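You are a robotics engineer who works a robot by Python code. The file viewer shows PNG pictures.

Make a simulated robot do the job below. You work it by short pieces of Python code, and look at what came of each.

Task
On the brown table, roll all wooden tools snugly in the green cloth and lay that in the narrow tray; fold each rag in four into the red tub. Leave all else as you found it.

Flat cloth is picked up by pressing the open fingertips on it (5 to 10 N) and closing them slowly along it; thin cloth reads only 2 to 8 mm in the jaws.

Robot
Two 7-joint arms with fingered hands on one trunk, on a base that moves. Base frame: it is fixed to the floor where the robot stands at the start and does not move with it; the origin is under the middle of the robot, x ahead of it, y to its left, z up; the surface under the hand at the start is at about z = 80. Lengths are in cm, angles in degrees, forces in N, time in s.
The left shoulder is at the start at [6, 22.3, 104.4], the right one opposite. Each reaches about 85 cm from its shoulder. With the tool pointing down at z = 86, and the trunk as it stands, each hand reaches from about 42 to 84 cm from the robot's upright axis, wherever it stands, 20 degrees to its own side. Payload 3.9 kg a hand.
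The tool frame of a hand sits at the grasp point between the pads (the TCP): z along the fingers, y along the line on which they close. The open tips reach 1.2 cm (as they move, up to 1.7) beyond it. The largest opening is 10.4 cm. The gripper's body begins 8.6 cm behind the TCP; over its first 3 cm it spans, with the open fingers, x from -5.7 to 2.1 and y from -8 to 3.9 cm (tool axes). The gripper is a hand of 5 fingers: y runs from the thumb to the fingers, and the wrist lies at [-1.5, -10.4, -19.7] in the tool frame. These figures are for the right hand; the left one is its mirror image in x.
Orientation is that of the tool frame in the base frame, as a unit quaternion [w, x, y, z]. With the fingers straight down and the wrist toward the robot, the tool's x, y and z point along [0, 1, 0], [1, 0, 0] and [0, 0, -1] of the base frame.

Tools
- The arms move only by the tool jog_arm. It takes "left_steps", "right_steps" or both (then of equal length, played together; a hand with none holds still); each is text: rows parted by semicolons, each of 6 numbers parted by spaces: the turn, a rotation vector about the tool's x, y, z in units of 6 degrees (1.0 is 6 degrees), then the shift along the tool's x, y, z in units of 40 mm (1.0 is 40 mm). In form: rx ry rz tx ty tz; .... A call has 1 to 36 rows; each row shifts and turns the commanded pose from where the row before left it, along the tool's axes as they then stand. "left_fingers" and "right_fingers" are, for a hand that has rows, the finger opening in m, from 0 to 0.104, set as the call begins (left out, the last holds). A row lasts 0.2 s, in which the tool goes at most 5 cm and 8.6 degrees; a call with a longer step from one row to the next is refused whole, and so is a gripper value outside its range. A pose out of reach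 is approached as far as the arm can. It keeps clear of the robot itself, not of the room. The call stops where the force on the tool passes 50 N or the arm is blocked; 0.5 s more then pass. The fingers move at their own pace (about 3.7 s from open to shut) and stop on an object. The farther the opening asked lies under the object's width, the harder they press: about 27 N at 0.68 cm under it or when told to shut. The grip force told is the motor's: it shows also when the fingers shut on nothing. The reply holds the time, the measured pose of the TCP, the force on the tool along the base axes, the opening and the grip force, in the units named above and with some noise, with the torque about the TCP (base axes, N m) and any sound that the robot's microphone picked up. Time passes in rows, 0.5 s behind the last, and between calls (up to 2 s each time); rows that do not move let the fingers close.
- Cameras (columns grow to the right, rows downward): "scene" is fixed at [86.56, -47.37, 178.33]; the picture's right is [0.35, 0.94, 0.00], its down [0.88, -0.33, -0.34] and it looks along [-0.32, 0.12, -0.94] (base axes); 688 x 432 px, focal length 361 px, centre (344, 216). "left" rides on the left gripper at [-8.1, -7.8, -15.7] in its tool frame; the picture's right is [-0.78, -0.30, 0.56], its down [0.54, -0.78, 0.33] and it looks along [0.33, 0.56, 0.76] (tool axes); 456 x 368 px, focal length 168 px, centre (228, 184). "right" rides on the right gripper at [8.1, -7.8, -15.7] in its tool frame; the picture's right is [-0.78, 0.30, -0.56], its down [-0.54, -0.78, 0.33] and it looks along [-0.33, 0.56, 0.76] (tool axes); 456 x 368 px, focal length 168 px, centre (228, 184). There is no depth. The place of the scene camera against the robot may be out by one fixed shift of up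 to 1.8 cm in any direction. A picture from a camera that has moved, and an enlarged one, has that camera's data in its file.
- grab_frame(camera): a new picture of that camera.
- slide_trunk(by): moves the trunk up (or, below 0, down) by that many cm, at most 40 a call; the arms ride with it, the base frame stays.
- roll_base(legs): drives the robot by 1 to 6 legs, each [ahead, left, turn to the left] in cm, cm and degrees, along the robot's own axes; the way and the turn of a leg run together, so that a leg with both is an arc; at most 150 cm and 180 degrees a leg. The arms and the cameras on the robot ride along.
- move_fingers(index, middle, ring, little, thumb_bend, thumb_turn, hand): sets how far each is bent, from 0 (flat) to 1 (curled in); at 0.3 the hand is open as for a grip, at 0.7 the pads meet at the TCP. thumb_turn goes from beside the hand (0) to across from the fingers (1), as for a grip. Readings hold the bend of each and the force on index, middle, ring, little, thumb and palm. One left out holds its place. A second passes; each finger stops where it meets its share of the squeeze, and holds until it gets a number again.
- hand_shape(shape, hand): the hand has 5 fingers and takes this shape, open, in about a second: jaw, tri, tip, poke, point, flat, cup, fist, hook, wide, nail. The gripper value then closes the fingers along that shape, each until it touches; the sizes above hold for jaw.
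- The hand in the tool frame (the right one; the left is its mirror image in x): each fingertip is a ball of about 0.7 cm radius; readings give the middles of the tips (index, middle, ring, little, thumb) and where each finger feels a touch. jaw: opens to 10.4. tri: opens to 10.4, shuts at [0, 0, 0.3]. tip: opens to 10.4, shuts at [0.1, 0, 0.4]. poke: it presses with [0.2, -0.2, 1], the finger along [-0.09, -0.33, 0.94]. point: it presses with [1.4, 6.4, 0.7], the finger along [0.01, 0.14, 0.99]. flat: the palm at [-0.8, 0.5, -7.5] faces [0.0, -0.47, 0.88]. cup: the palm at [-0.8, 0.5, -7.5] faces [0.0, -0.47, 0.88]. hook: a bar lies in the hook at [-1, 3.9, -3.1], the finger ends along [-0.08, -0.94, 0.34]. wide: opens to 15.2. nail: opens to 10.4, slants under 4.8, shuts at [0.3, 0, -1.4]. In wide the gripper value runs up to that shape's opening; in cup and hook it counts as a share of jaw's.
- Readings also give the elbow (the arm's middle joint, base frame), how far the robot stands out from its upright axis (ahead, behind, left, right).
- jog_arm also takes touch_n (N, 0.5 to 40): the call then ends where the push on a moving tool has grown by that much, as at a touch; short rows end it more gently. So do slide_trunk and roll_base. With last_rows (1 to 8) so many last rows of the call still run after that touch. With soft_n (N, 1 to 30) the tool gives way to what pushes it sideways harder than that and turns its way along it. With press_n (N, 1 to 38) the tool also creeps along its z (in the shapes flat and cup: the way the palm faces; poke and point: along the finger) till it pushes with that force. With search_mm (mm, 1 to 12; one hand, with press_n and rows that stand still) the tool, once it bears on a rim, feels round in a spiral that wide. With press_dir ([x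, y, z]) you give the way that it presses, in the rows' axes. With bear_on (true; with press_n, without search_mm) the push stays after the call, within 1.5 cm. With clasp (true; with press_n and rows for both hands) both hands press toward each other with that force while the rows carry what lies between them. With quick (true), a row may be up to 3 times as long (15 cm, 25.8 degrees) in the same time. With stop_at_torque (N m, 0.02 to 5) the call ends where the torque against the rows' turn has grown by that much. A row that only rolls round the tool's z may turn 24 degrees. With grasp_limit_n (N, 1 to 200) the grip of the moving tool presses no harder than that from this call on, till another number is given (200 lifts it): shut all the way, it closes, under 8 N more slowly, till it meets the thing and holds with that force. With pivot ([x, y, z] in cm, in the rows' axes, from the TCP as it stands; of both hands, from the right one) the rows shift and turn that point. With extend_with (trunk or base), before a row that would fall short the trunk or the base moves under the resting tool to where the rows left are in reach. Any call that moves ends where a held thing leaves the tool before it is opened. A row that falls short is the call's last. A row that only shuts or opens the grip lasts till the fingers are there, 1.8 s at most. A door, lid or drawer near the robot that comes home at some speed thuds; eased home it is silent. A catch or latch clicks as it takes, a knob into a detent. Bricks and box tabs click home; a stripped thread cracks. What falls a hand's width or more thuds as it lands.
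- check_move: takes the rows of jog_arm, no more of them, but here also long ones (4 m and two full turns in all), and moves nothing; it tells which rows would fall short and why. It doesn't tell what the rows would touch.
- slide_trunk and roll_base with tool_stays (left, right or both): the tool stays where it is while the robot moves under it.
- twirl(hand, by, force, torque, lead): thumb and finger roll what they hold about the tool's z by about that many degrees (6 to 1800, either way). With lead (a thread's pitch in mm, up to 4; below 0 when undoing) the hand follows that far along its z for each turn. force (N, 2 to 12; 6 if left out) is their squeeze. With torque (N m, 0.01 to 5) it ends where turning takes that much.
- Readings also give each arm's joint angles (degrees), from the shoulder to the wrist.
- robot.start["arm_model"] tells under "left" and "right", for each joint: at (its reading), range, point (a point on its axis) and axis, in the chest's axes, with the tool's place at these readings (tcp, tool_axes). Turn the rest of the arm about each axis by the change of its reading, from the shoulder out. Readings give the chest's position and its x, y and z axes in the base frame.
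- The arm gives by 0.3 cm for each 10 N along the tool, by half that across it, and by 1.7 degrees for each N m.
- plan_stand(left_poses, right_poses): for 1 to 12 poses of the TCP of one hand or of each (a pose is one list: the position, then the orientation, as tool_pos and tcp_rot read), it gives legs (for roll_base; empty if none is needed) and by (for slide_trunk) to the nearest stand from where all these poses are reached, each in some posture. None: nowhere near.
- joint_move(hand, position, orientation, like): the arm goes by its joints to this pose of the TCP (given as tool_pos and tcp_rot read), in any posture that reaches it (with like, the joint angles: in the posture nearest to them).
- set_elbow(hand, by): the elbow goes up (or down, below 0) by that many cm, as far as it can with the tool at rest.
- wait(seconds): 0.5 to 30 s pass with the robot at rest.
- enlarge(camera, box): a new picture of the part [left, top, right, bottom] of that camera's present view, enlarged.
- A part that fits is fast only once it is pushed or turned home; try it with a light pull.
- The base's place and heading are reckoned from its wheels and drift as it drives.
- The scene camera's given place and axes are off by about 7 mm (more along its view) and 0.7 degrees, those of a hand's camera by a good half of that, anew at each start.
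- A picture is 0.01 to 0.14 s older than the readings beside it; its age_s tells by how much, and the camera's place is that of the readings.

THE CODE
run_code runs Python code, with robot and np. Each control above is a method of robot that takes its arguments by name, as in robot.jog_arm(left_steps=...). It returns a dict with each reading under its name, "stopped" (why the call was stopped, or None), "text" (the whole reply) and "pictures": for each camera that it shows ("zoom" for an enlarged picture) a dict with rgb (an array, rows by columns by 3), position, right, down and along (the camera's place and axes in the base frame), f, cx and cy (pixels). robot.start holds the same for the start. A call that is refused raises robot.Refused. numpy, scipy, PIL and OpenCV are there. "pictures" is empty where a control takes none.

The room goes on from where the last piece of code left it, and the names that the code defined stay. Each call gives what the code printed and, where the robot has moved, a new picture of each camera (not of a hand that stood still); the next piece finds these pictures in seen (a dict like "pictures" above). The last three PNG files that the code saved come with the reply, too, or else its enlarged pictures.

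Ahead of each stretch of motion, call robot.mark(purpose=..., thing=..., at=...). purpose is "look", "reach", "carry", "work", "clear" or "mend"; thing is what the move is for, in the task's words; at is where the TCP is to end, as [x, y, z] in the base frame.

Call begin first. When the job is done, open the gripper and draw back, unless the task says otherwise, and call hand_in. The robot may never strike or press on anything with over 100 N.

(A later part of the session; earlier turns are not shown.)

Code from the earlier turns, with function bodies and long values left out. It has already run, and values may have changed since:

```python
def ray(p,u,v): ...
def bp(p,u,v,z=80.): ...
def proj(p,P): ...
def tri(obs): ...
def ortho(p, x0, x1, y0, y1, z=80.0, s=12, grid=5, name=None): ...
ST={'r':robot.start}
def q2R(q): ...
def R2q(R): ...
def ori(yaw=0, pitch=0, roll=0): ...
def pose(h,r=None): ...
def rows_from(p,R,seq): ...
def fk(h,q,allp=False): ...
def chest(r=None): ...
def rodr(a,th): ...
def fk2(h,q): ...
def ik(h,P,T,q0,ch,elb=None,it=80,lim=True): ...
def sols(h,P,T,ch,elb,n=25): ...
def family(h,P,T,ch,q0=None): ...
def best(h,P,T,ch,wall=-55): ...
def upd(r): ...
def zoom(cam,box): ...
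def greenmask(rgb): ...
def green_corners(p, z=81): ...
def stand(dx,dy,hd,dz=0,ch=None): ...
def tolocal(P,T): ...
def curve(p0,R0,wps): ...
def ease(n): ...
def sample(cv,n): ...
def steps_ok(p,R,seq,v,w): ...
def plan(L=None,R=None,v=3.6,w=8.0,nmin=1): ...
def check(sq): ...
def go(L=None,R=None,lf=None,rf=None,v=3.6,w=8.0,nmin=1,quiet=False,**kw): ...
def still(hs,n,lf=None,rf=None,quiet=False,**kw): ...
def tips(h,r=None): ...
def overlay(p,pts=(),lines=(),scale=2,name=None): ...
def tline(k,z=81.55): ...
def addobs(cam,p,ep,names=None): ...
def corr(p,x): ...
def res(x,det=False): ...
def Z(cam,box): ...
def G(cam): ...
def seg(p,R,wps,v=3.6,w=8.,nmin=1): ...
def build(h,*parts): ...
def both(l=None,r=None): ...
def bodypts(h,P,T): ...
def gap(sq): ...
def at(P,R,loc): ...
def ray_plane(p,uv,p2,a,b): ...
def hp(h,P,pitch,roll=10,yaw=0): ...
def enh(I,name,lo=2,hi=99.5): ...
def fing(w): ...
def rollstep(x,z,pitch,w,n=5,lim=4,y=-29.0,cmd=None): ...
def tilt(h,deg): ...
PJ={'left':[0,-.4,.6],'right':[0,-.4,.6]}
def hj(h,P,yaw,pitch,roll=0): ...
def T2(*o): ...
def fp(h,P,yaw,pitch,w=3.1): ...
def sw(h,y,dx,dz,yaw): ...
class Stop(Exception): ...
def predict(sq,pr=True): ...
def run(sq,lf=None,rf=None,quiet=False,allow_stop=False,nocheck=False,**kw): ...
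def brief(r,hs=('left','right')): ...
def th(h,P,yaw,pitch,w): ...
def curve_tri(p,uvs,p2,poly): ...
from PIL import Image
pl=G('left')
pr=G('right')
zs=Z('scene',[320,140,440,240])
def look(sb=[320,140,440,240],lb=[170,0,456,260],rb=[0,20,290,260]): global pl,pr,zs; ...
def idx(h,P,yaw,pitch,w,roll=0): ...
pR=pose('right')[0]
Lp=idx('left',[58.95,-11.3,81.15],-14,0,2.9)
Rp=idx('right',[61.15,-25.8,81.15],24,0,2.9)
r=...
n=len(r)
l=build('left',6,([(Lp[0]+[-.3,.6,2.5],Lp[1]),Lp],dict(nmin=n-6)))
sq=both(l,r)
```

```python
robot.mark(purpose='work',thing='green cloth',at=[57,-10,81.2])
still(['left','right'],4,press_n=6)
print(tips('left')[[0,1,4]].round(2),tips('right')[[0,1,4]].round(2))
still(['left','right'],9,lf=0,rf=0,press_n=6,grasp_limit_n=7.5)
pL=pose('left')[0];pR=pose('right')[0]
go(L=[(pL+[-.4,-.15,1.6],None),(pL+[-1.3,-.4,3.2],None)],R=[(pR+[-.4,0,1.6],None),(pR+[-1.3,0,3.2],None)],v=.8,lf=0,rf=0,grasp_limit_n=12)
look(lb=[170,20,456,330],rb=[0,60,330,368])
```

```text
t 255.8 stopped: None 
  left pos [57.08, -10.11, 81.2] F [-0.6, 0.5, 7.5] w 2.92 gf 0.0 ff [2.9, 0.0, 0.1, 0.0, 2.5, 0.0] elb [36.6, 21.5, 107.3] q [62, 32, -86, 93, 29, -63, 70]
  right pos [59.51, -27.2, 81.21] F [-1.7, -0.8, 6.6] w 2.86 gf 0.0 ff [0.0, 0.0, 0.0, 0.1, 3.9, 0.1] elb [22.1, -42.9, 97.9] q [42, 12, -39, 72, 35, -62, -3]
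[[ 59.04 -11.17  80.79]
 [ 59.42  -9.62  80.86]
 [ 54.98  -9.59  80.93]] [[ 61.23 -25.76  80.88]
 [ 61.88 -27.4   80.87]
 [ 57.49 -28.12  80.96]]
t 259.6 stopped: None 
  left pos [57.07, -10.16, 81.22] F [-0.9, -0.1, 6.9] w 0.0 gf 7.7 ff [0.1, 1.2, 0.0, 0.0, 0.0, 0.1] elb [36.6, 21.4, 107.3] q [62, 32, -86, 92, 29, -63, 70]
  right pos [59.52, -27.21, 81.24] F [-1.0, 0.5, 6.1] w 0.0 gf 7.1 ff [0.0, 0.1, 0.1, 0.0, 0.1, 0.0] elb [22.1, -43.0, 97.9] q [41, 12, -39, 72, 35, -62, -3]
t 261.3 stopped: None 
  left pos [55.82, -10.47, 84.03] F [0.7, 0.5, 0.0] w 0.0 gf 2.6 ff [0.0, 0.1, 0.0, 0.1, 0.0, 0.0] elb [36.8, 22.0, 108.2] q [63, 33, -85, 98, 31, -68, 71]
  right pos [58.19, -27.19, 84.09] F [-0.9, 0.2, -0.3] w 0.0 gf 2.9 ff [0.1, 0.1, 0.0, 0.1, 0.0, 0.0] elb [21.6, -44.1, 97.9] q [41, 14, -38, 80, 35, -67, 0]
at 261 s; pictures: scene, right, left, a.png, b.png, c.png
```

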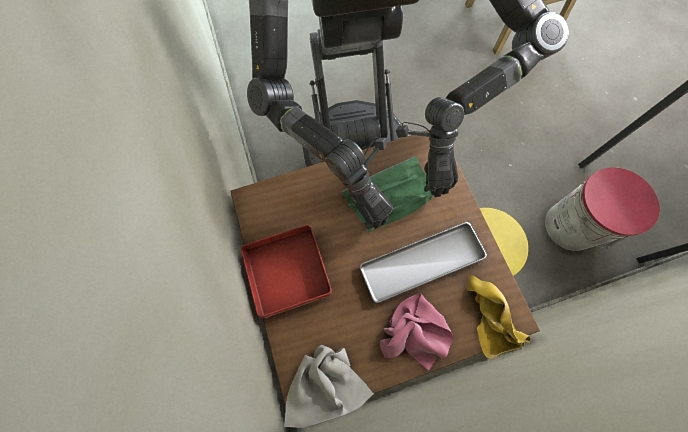

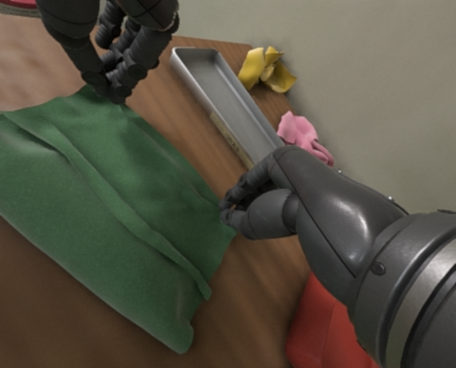

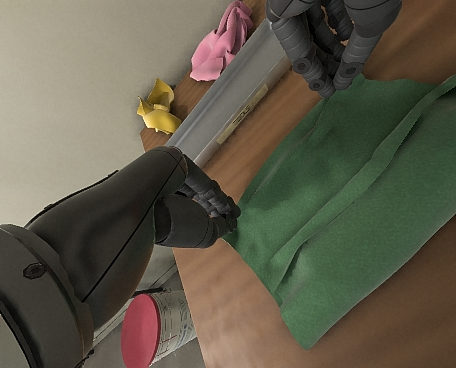

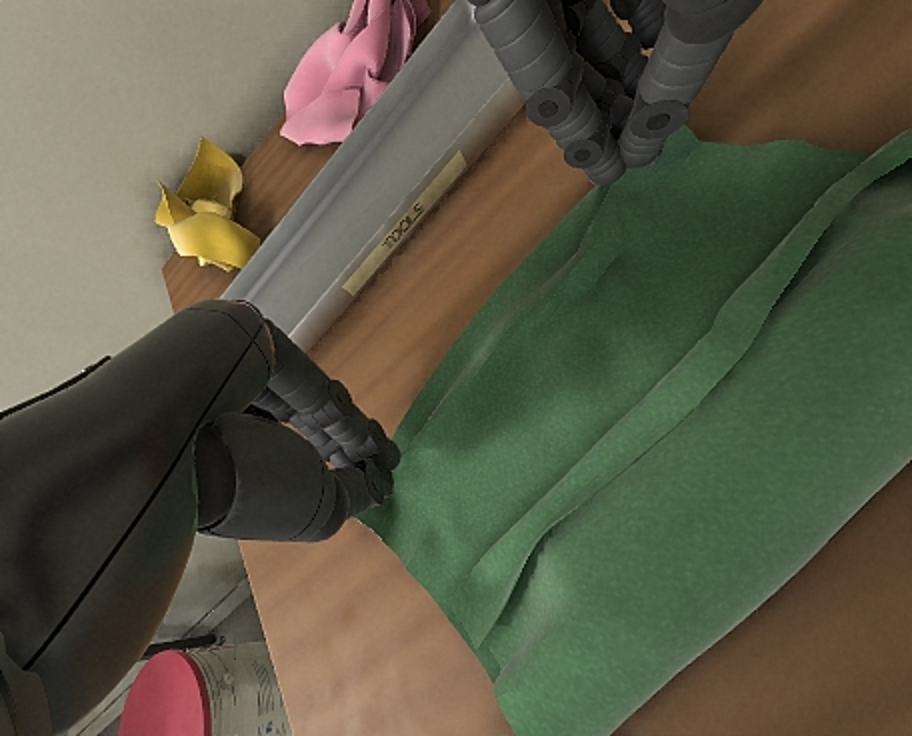

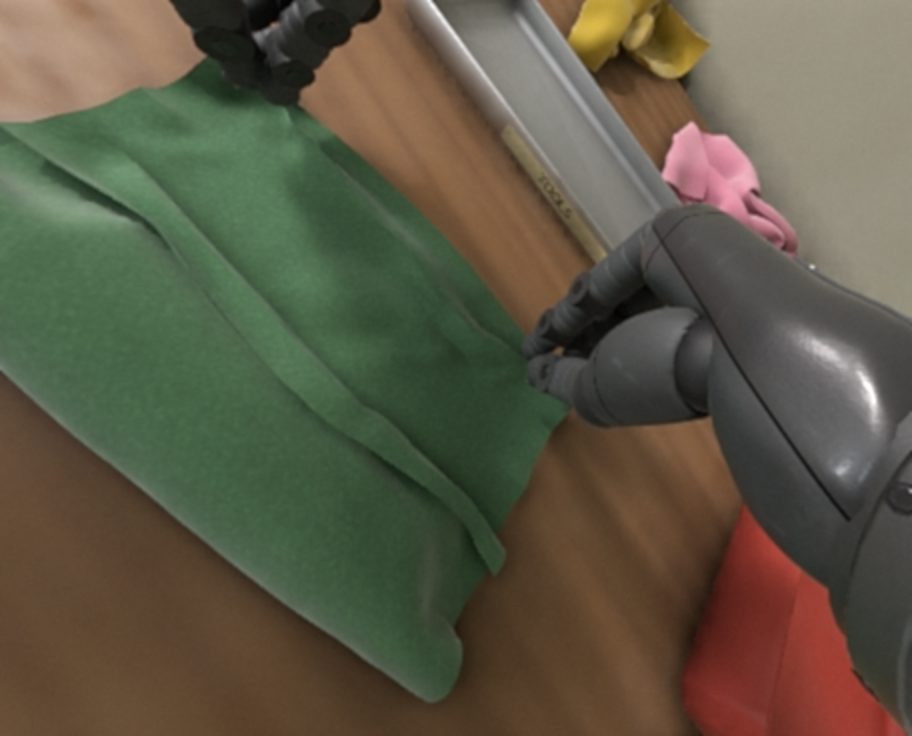

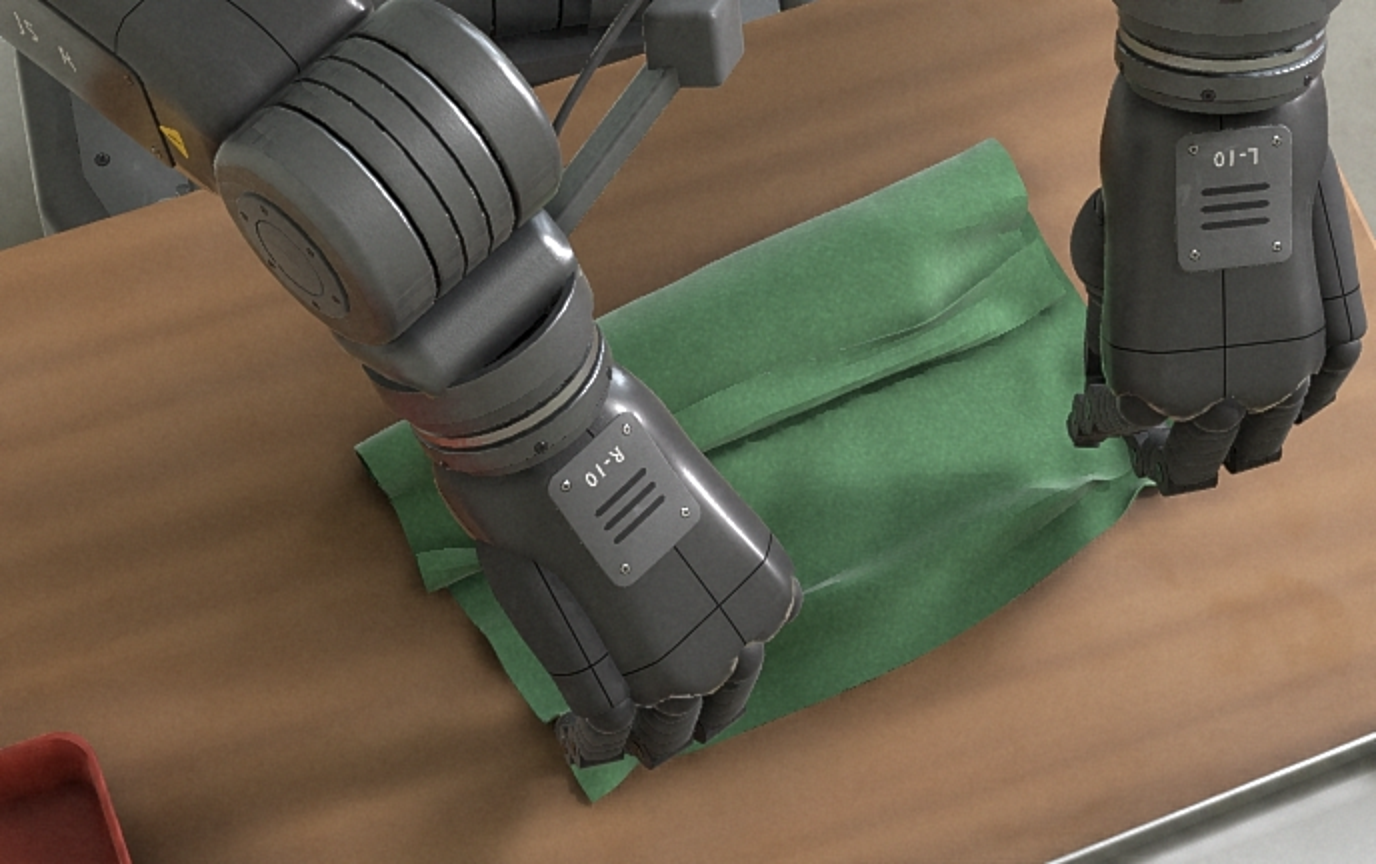

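```python
z1=Z('left',[290,55,380,128]); z2=Z('right',[190,170,280,243]); z3=Z('right',[70,60,160,133]); z4=Z('left',[195,180,285,253])
A=Image.new('RGB',(1824,736));A.paste(overlay(z1),(0,0));A.paste(overlay(z2),(912,0));A.save('a.png')
A=Image.new('RGB',(1824,736));A.paste(overlay(z4),(0,0));A.paste(overlay(z3),(912,0));A.save('b.png')
I,_=ortho(zs,40,64,-36,-5,z=80.4,s=28,grid=2,name='c.png')
print(ST['r']['text'])
```

```text
t: 261.3
left_tool_pos: [55.82, -10.47, 84.03]
left_tcp_rot: [-0.003, 0.787, 0.617, -0.001]
left_force: [0.7, 0.5, 0.0]
left_wrist_torque: [-0.07, 0.08, -0.06]
left_gripper_width: 0.0
left_gripper_force: 2.6
left_shape: jaw
left_bend: [0.7, 0.71, 0.71, 0.71, 0.7, 1.0]
left_finger forces: [0.0, 0.1, 0.0, 0.1, 0.0, 0.0]
left_fingertips: [[-0.59, 0.19, 0.45], [1.06, 0.33, 0.36], [2.76, 0.32, -0.1], [4.19, 0.63, -1.17], [0.2, -0.55, 0.29]]
left_joint angles: [63.1, 32.9, -84.8, 98.4, 30.7, -68.4, 70.7]
left_elbow: [36.8, 22.0, 108.2]
right_tool_pos: [58.19, -27.19, 84.09]
right_tcp_rot: [-0.002, 0.543, 0.84, 0.002]
right_force: [-0.9, 0.2, -0.3]
right_wrist_torque: [-0.01, -0.14, -0.05]
right_gripper_width: 0.0
right_gripper_force: 2.9
right_shape: jaw
right_bend: [0.69, 0.72, 0.71, 0.71, 0.7, 1.0]
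right_finger forces: [0.1, 0.1, 0.0, 0.1, 0.0, 0.0]
right_fingertips: [[0.59, 0.51, 0.48], [-1.12, 0.16, 0.36], [-2.83, 0.21, -0.01], [-4.19, 0.53, -1.22], [0.01, -0.38, 0.3]]
right_joint angles: [40.9, 14.5, -38.0, 79.9, 34.7, -67.4, 0.1]
right_elbow: [21.6, -44.1, 97.9]
left joints allow a turn about the tool's z of: [150.0, -150.0]
right joints allow a turn about the tool's z of: [120.0, -70.0]
trunk travel left (down, up): [-32.8, 6.3]
robot x, y, heading: [3.69, -11.14, -9.8]
stands out: [62.0, 35.0, 45.0, 37.0]
chest position: [1.46, -10.72, 121.41]
chest axes: [[0.9847, -0.1735, -0.0175], [0.1736, 0.9848, -0.0003], [0.0173, -0.0028, 0.9998]]
stops so far: 1
at 263 s; pictures: a.png, b.png, c.png
```

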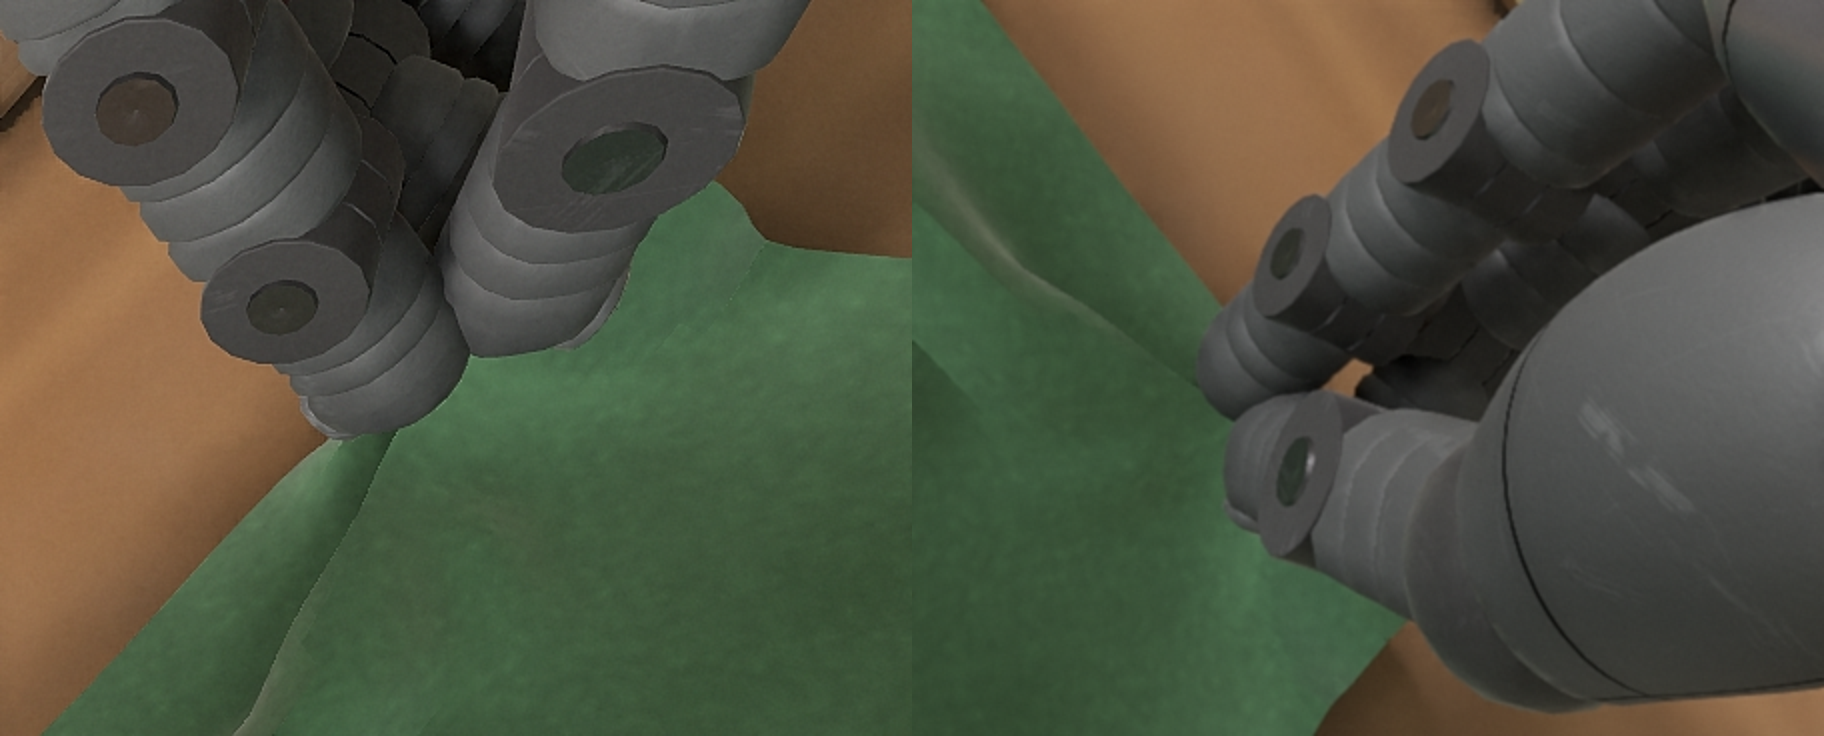

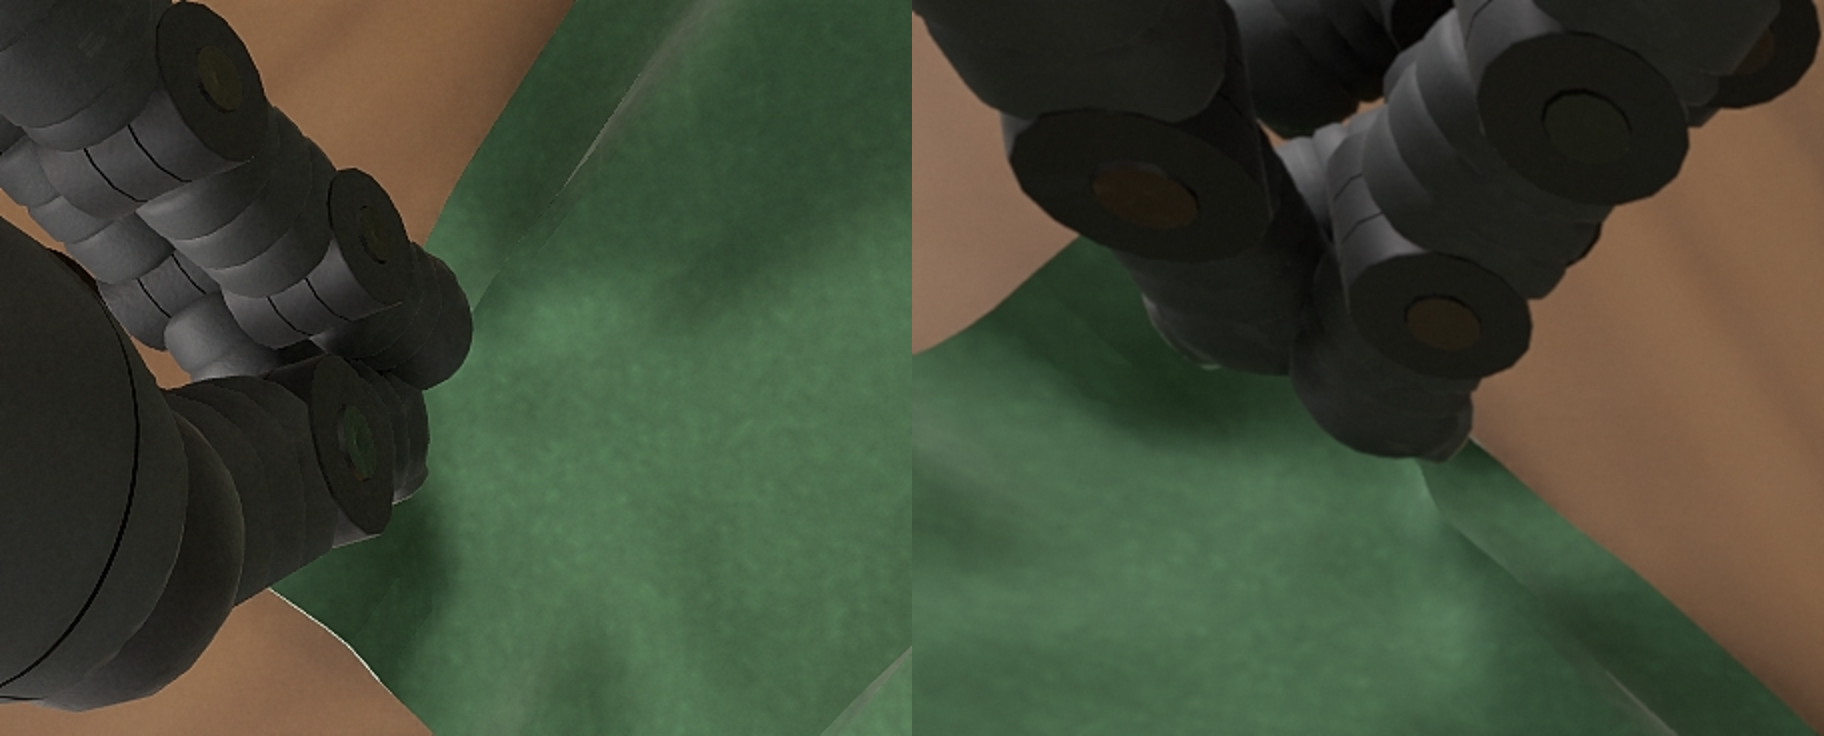

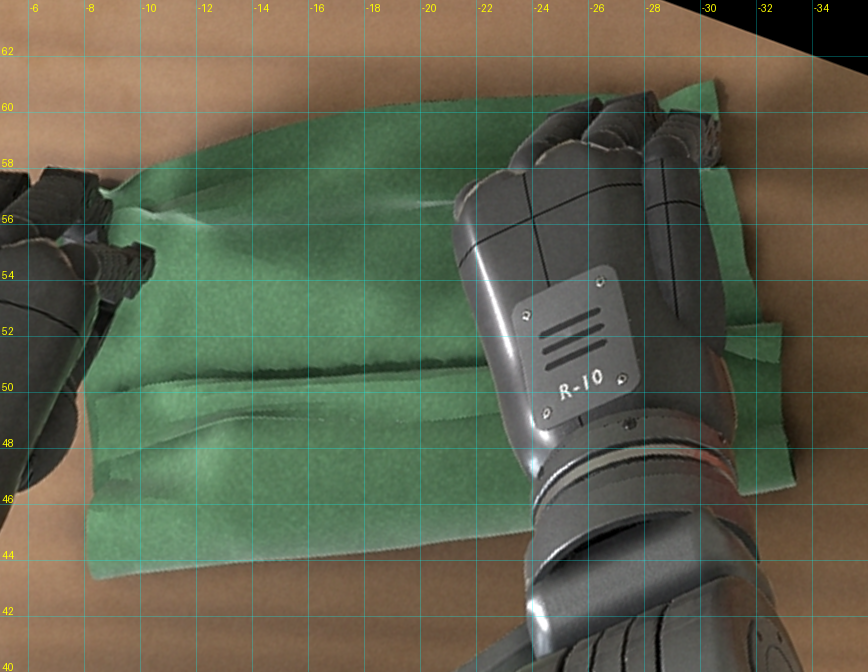

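```python
o=912
for z in (80.8,81.3):
    print(z,'R ridge',[bp(z1,u/2,v/2,z).round(1) for u,v in [(395,432),(330,580),(250,720),(765,240)]],[bp(z2,(u-o)/2,v/2,z).round(1) for u,v in [(1195,385),(1110,325),(1010,262)]])
    print(z,'L ridge',[bp(z4,u/2,v/2,z).round(1) for u,v in [(478,305),(560,195),(690,30)]],[bp(z3,(u-o)/2,v/2,z).round(1) for u,v in [(1418,462),(1445,520),(1600,660)]])
print('R edge',[bp(z1,u/2,v/2,80.3).round(1) for u,v in [(335,440),(200,570),(45,730)]],[bp(z2,(u-o)/2,v/2,80.3).round(1) for u,v in [(1222,300),(1100,150)]])
print('L edge',[bp(z4,u/2,v/2,80.3).round(1) for u,v in [(428,245),(500,115),(575,0)]],[bp(z3,(u-o)/2,v/2,80.3).round(1) for u,v in [(1480,440),(1650,580)]])
print('scene far edge',[bp(zs,u/2,v/2,80.3).round(1) for u,v in [(1148,485),(1110,525),(1040,580),(950,640),(850,688),(740,735),(640,760),(592,802)]])
print('scene L ridge',[bp(zs,u/2,v/2,81.2).round(1) for u,v in [(1140,482),(1095,481),(1030,488)]])
```

```text
80.8 R ridge [array([ 59.8, -27.7,  80.8]), array([ 59. , -25.9,  80.8]), array([ 58.4, -24.1,  80.8]), array([ 58.1, -30.9,  80.8])] [array([ 59.4, -26.7,  80.8]), array([ 59. , -25.4,  80.8]), array([ 58.3, -23.9,  80.8])]
80.8 L ridge [array([ 57. , -11.1,  80.8]), array([ 57.3, -12.8,  80.8]), array([ 57.7, -15.3,  80.8])] [array([57.1, -9.9, 80.8]), array([ 56.9, -10.7,  80.8]), array([ 57.4, -12.8,  80.8])]
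81.3 R ridge [array([ 59.4, -27.4,  81.3]), array([ 58.6, -25.7,  81.3]), array([ 58. , -23.9,  81.3]), array([ 57.8, -30.5,  81.3])] [array([ 59.1, -26.6,  81.3]), array([ 58.7, -25.3,  81.3]), array([ 58.1, -23.9,  81.3])]
81.3 L ridge [array([ 56.7, -11.2,  81.3]), array([ 57. , -12.9,  81.3]), array([ 57.4, -15.4,  81.3])] [array([ 56.8, -10.2,  81.3]), array([ 56.7, -11. ,  81.3]), array([ 57.2, -13. ,  81.3])]
R edge [array([ 60.7, -27.7,  80.3]), array([ 60.8, -25.7,  80.3]), array([ 60.7, -23.1,  80.3])] [array([ 60.9, -26.2,  80.3]), array([ 60.8, -23.5,  80.3])]
L edge [array([ 58.5, -10.8,  80.3]), array([ 59.1, -12.7,  80.3]), array([ 59.6, -14.5,  80.3])] [array([58.2, -9.4, 80.3]), array([ 58.9, -11.7,  80.3])]
scene far edge [array([57.2, -8.8, 80.3]), array([ 58.1, -10.6,  80.3]), array([ 59. , -13.6,  80.3]), array([ 60. , -17.3,  80.3]), array([ 60.4, -21. ,  80.3]), array([ 60.6, -25.1,  80.3]), array([ 60.3, -28.5,  80.3]), array([ 61.1, -30.5,  80.3])]
scene L ridge [array([57.2, -9.3, 81.2]), array([ 56.7, -10.7,  81.2]), array([ 56.2, -12.9,  81.2])]
at 263 s; pictures: none, as the robot has not moved
```

```python
robot.mark(purpose='mend',thing='green cloth',at=[56.8,-11.0,81.2])
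Lp=(np.array([56.8,-11.0,81.65]),ori(-17,0,0));Rp=(np.array([58.8,-26.6,81.65]),ori(27,0,0))
l=build('left',([((pose('left')[0]+Lp[0])/2+[0,0,1.0],Lp[1]),(Lp[0]+[0,0,1.2],None),Lp],dict(nmin=7)))
r=build('right',([((pose('right')[0]+Rp[0])/2+[0,0,1.0],Rp[1]),(Rp[0]+[0,0,1.2],None),Rp],dict(nmin=7)))
sq=both(l,r);print(gap(sq))
run(sq,lf=3.4,rf=3.4,quiet=True)
still(['left','right'],3,press_n=7)
still(['left','right'],10,lf=0,rf=0,press_n=7,grasp_limit_n=7.5)
print(ST['r']['left_fingertips'],ST['r']['right_fingertips'])
z1=Z('left',[290,55,400,144]); z2=Z('right',[190,170,280,243]); z3=Z('right',[60,40,170,129]); z4=Z('left',[195,180,285,253])
A=Image.new('RGB',(1824,736));A.paste(overlay(z1),(0,0));A.paste(overlay(z2),(912,0));A.save('a.png')
A=Image.new('RGB',(1824,736));A.paste(overlay(z4),(0,0));A.paste(overlay(z3),(912,0));A.save('b.png')
```

```text
(np.float64(2.2), 6)
t 266.6 stopped: None 
  left pos [56.8, -11.03, 81.19] F [0.0, 1.2, 8.3] w 3.51 gf 0.1 ff [0.2, 0.3, 0.0, 0.1, 1.9, 0.1] elb [36.5, 21.2, 106.9] q [61, 31, -85, 92, 29, -62, 67]
  right pos [58.85, -26.59, 81.21] F [-1.7, -0.5, 8.1] w 3.27 gf 0.1 ff [0.9, 0.0, 0.0, 0.1, 0.8, 0.0] elb [21.9, -43.1, 97.8] q [41, 13, -39, 73, 36, -62, -5]
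t 270.5 stopped: None 
  left pos [56.8, -11.12, 81.27] F [1.4, -1.5, 7.1] w 0.0 gf 7.3 ff [0.0, 0.0, 0.1, 0.1, 2.8, 0.0] elb [36.5, 21.2, 107.0] q [61, 31, -85, 92, 29, -62, 67]
  right pos [58.84, -26.53, 81.26] F [-2.2, 0.9, 6.8] w 0.0 gf 8.0 ff [0.0, 0.8, 0.0, 0.0, 1.7, 0.1] elb [21.9, -43.1, 97.8] q [41, 13, -39, 73, 36, -62, -5]
[[-0.61, 0.33, 0.34], [1.04, 0.08, 0.4], [2.81, -0.07, 0.08], [4.29, 0.2, -1.17], [-0.02, -0.95, 0.37]] [[0.76, 0.4, 0.54], [-1.1, 0.27, 0.45], [-2.85, -0.04, -0.03], [-4.2, 0.25, -1.15], [-0.12, -0.79, 0.4]]
at 271 s; pictures: scene, right, left, a.png, b.png
```

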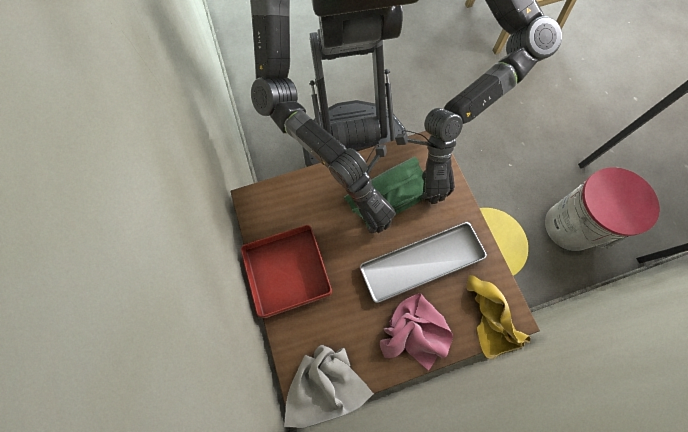

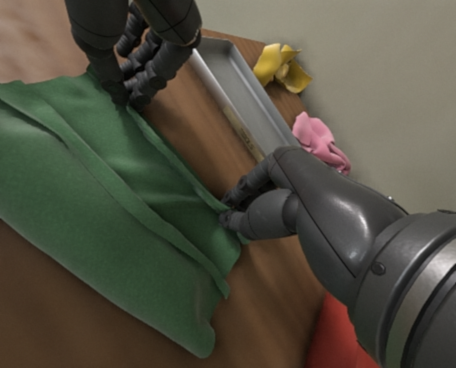

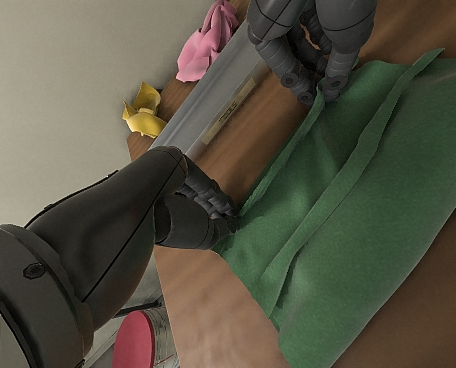

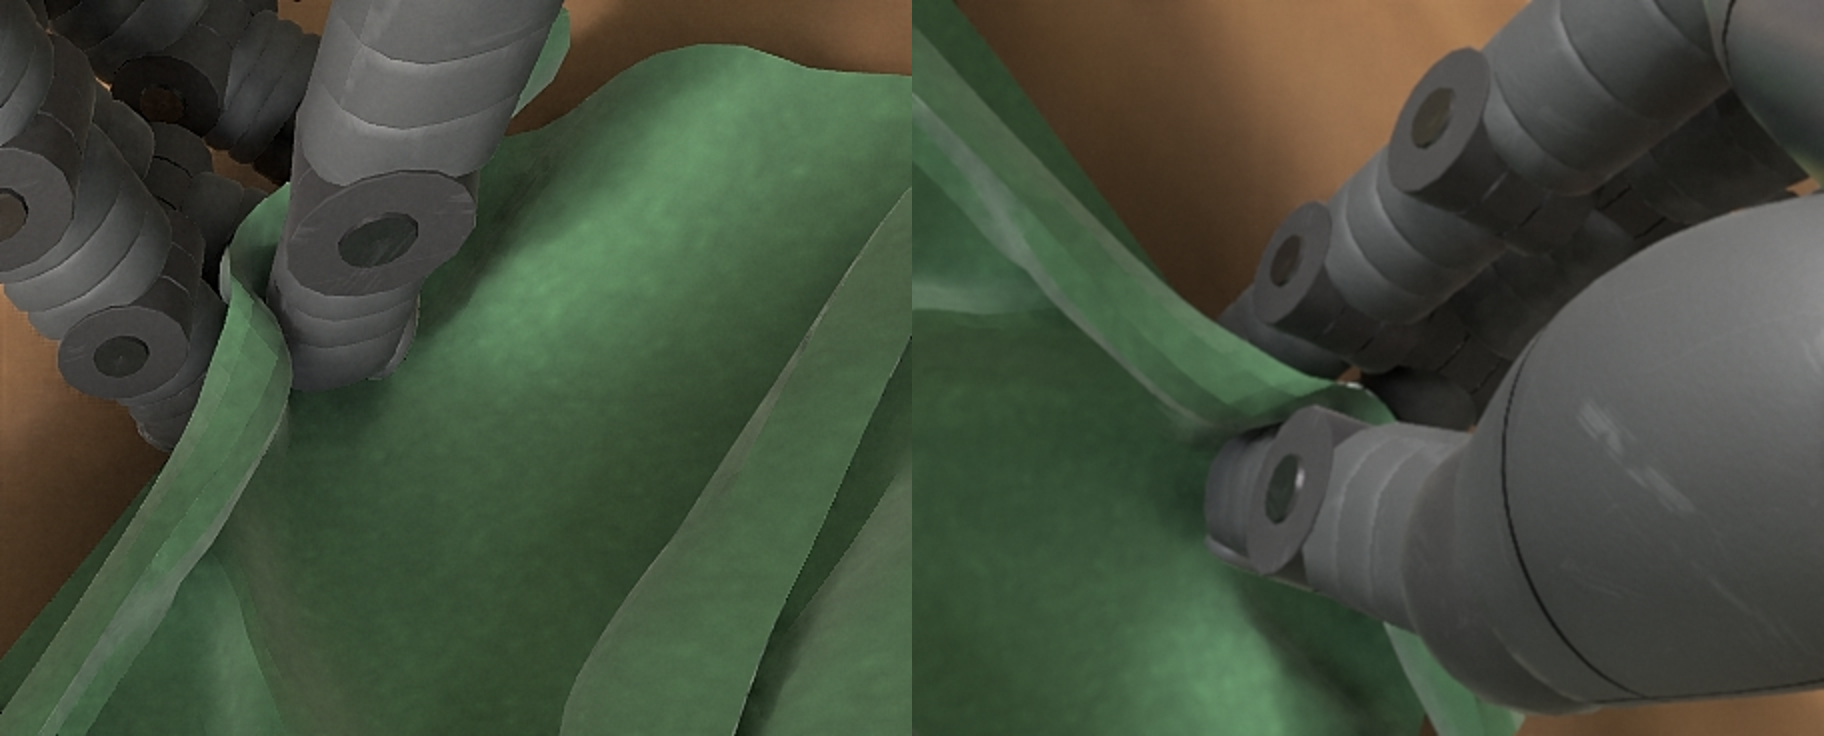

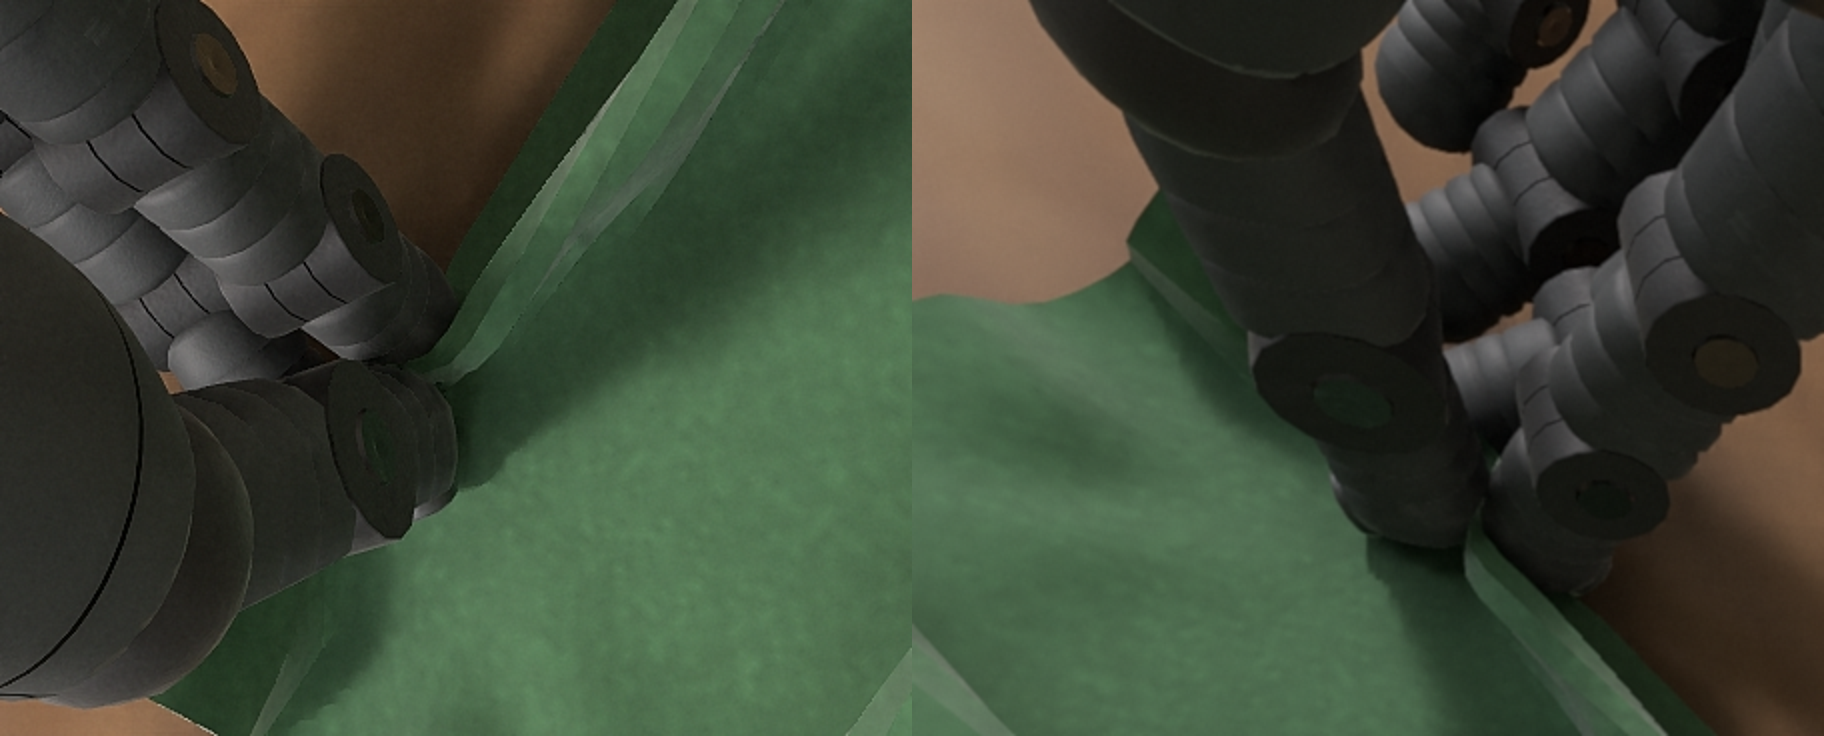

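```python
robot.mark(purpose='work',thing='green cloth',at=[50.5,-12,86.5])
def pp(h):
    p,R=pose(h);return p+R@np.array(PJ[h])
print(PJ,pp('left'),pp('right'))
pL=pp('left');pR=pp('right')
u=np.array([np.cos(np.radians(8)),np.sin(np.radians(8)),0])
def W(h,P0,d,z,pitch): 
    P=P0+u*d;P[2]=z;return hj(h,P,-17 if h=='left' else 27,pitch)
wl=[W('left',pL,d,z,pt) for d,z,pt in [(-.5,83,3),(-2.4,85.3,9),(-5.2,86.4,16)]]
wr=[W('right',pR,d,z,pt) for d,z,pt in [(-.5,83,3),(-2.4,85.3,9),(-5.2,86.4,16)]]
sq=plan(L=wl,R=wr,v=1.0);print(gap(sq));predict(sq)
run(sq)
look(lb=[170,20,456,330],rb=[0,60,330,368])
```

```text
{'left': [0, -0.4, 0.6], 'right': [0, -0.4, 0.6]} [ 56.42057632 -11.00527894  80.66760748] [ 58.48484418 -26.71265963  80.65958364]
(np.float64(2.0), 3)
left n 12 err 0.0 margin 30.0 elb ymin 21.3 end [ 59.  34. -88. 114.   7. -78.  80.] [ 36.  23. 106.]
right n 12 err 0.0 margin 36.0 elb ymin -47.3 end [ 28.  23. -36. 103.  26. -59.   3.] [ 14. -47.  95.]
t 273.4 stopped: None 
  left pos [51.43, -11.81, 86.7] F [0.7, -1.1, 0.1] w 0.0 gf 8.1 ff [0.1, 0.0, 0.1, 0.1, 0.0, 0.1] elb [35.4, 22.8, 106.2] q [58, 34, -88, 114, 6, -78, 79]
  right pos [53.49, -27.38, 86.6] F [-0.7, 1.6, -0.4] w 0.0 gf 7.6 ff [0.0, 0.0, 0.0, 0.0, 0.0, 0.1] elb [14.3, -47.4, 94.7] q [28, 23, -36, 103, 25, -59, 3]
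at 273 s; pictures: scene, right, left, a.png, b.png, c.png
```

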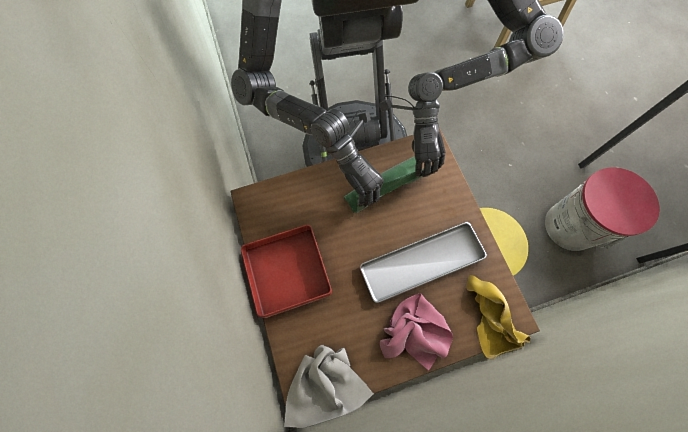

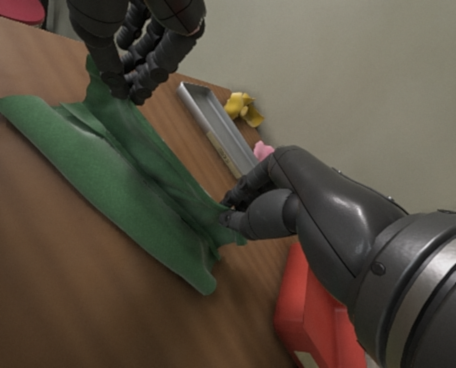

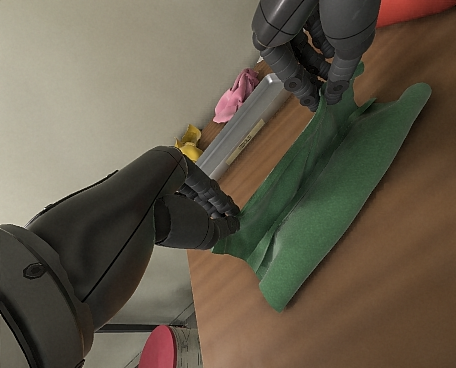

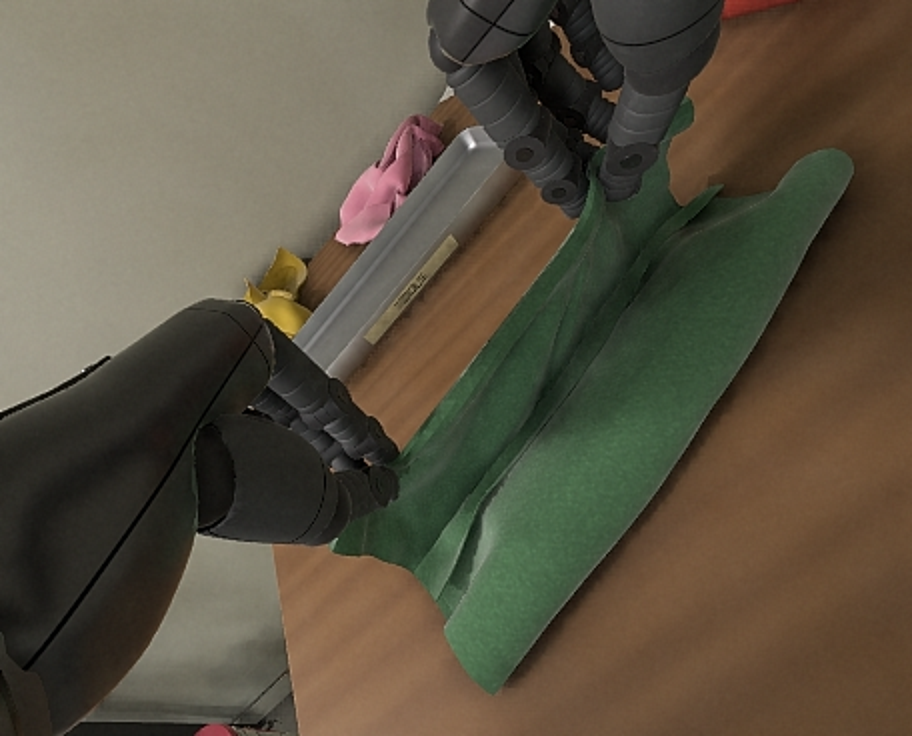

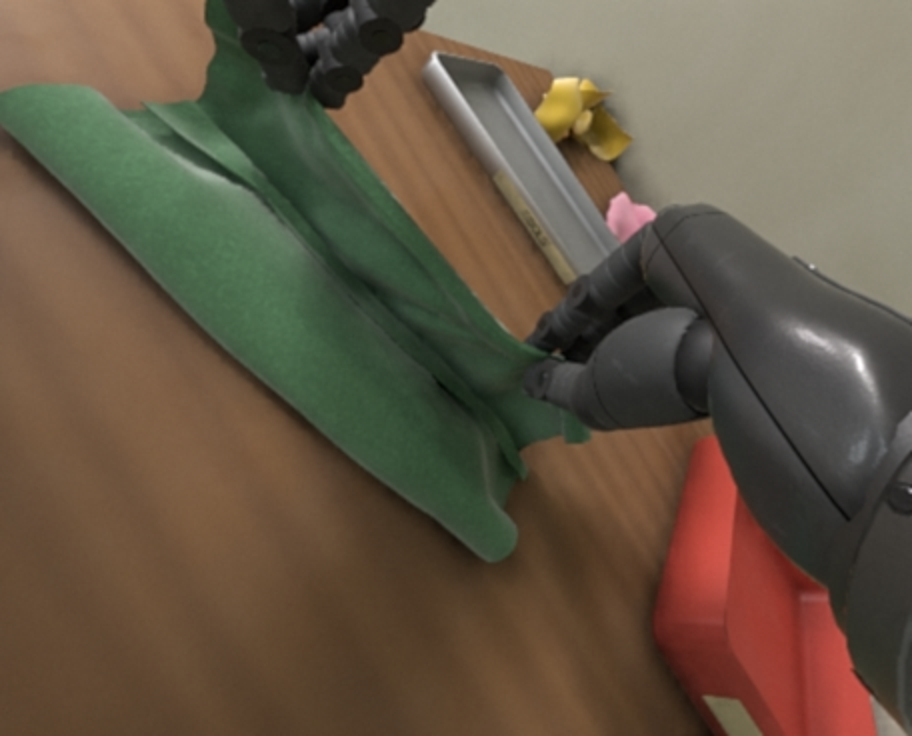

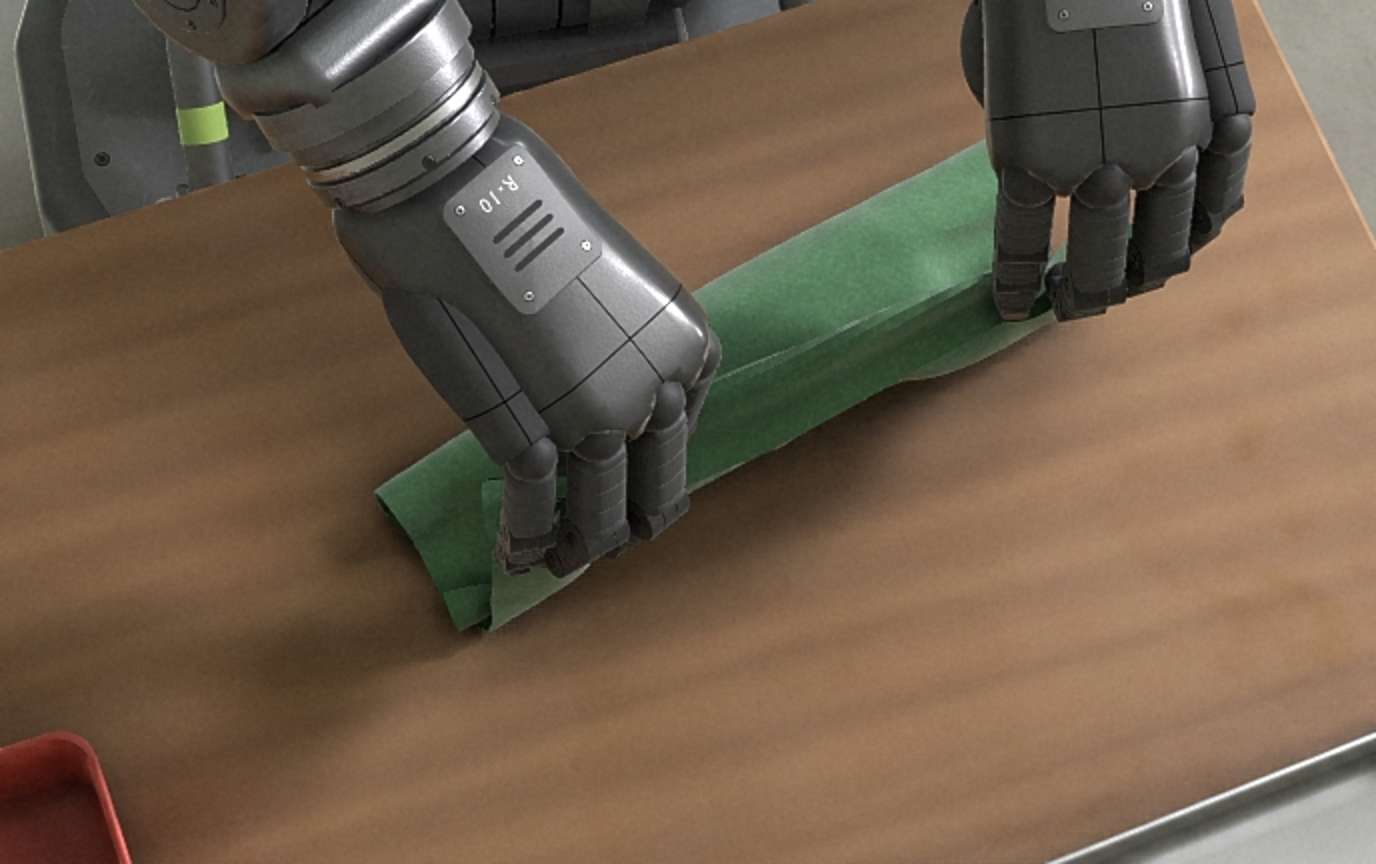

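```python
print('rear scene',[bp(zs,u/2,v/2,81.6).round(1) for u,v in [(985,140),(850,207),(697,290),(470,430),(376,492)]])
print('rear L cam',[bp(pl,u/2,v/2,80.7).round(1) for u,v in [(497,693),(560,610),(660,480),(760,335),(850,185)]])
print('rear R cam',[bp(pr,u/2,v/2,80.7).round(1) for u,v in [(0,125),(100,220),(200,330),(330,440),(485,558)]])
print('front',[bp(zs,u/2,v/2,80.9).round(1) for u,v in [(1050,322),(930,378),(790,445),(690,492),(488,632)]])
print(pp('left'),pp('right'))
```

```text
rear scene [array([43.8, -9.1, 81.6]), array([ 44.6, -14.5,  81.6]), array([ 45.7, -20.7,  81.6]), array([ 47.9, -29.7,  81.6]), array([ 48.9, -33.5,  81.6])]
rear L cam [array([43.7, -9.1, 80.7]), array([ 44.4, -13.1,  80.7]), array([ 45.5, -19.5,  80.7]), array([ 46.9, -26.3,  80.7]), array([ 48.7, -33.3,  80.7])]
rear R cam [array([43.8, -9.4, 80.7]), array([ 44.5, -13.4,  80.7]), array([ 45. , -18.5,  80.7]), array([ 46.5, -24.6,  80.7]), array([ 48.9, -33.4,  80.7])]
front [array([50.7, -9.6, 80.9]), array([ 51.2, -14.3,  80.9]), array([ 51.9, -19.7,  80.9]), array([ 52.3, -23.5,  80.9]), array([ 54.6, -31.6,  80.9])]
[ 51.22449748 -11.69180518  86.01897232] [ 53.31012188 -27.56220418  85.92587427]
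at 273 s; pictures: none, as the robot has not moved
```

```python
robot.mark(purpose='work',thing='green cloth',at=[44.3,-12.8,83.6])
wl=[hj('left',[48.2,-12.1,85.9],-15,24),hj('left',[45.6,-12.5,84.6],-14,30),hj('left',[44.2,-12.8,83.2],-13,35)]
wr=[hj('right',[50.8,-27.8,85.5],28,24),hj('right',[48.6,-28.1,84.5],29,30),hj('right',[47.3,-28.3,83.4],30,35)]
sq=plan(L=wl,R=wr,v=.8);print(gap(sq));predict(sq)
run(sq)
look(lb=[170,20,456,330],rb=[0,60,330,368])
```

```text
(np.float64(1.9), 14)
left n 15 err 0.0 margin 19.0 elb ymin 19.8 end [  46.   27. -101.  116.  -31.  -96.   92.] [ 32.  20. 100.]
right n 15 err 0.0 margin 31.0 elb ymin -48.8 end [  5.  29. -33. 113.   8. -32.   2.] [  2. -49.  93.]
t 277.7 stopped: None 
  left pos [44.19, -12.83, 83.89] F [0.7, -0.4, -0.3] w 0.0 gf 7.4 ff [0.0, 0.1, 0.0, 0.0, 0.0, 0.0] elb [31.8, 20.1, 99.8] q [46, 27, -100, 116, -31, -95, 91]
  right pos [47.19, -28.12, 84.06] F [-0.5, 0.8, -0.3] w 0.0 gf 7.2 ff [0.0, 0.0, 0.0, 0.1, 0.1, 0.0] elb [2.4, -48.6, 92.4] q [5, 29, -33, 113, 7, -32, 2]
at 278 s; pictures: scene, right, left, a.png, b.png, c.png
```

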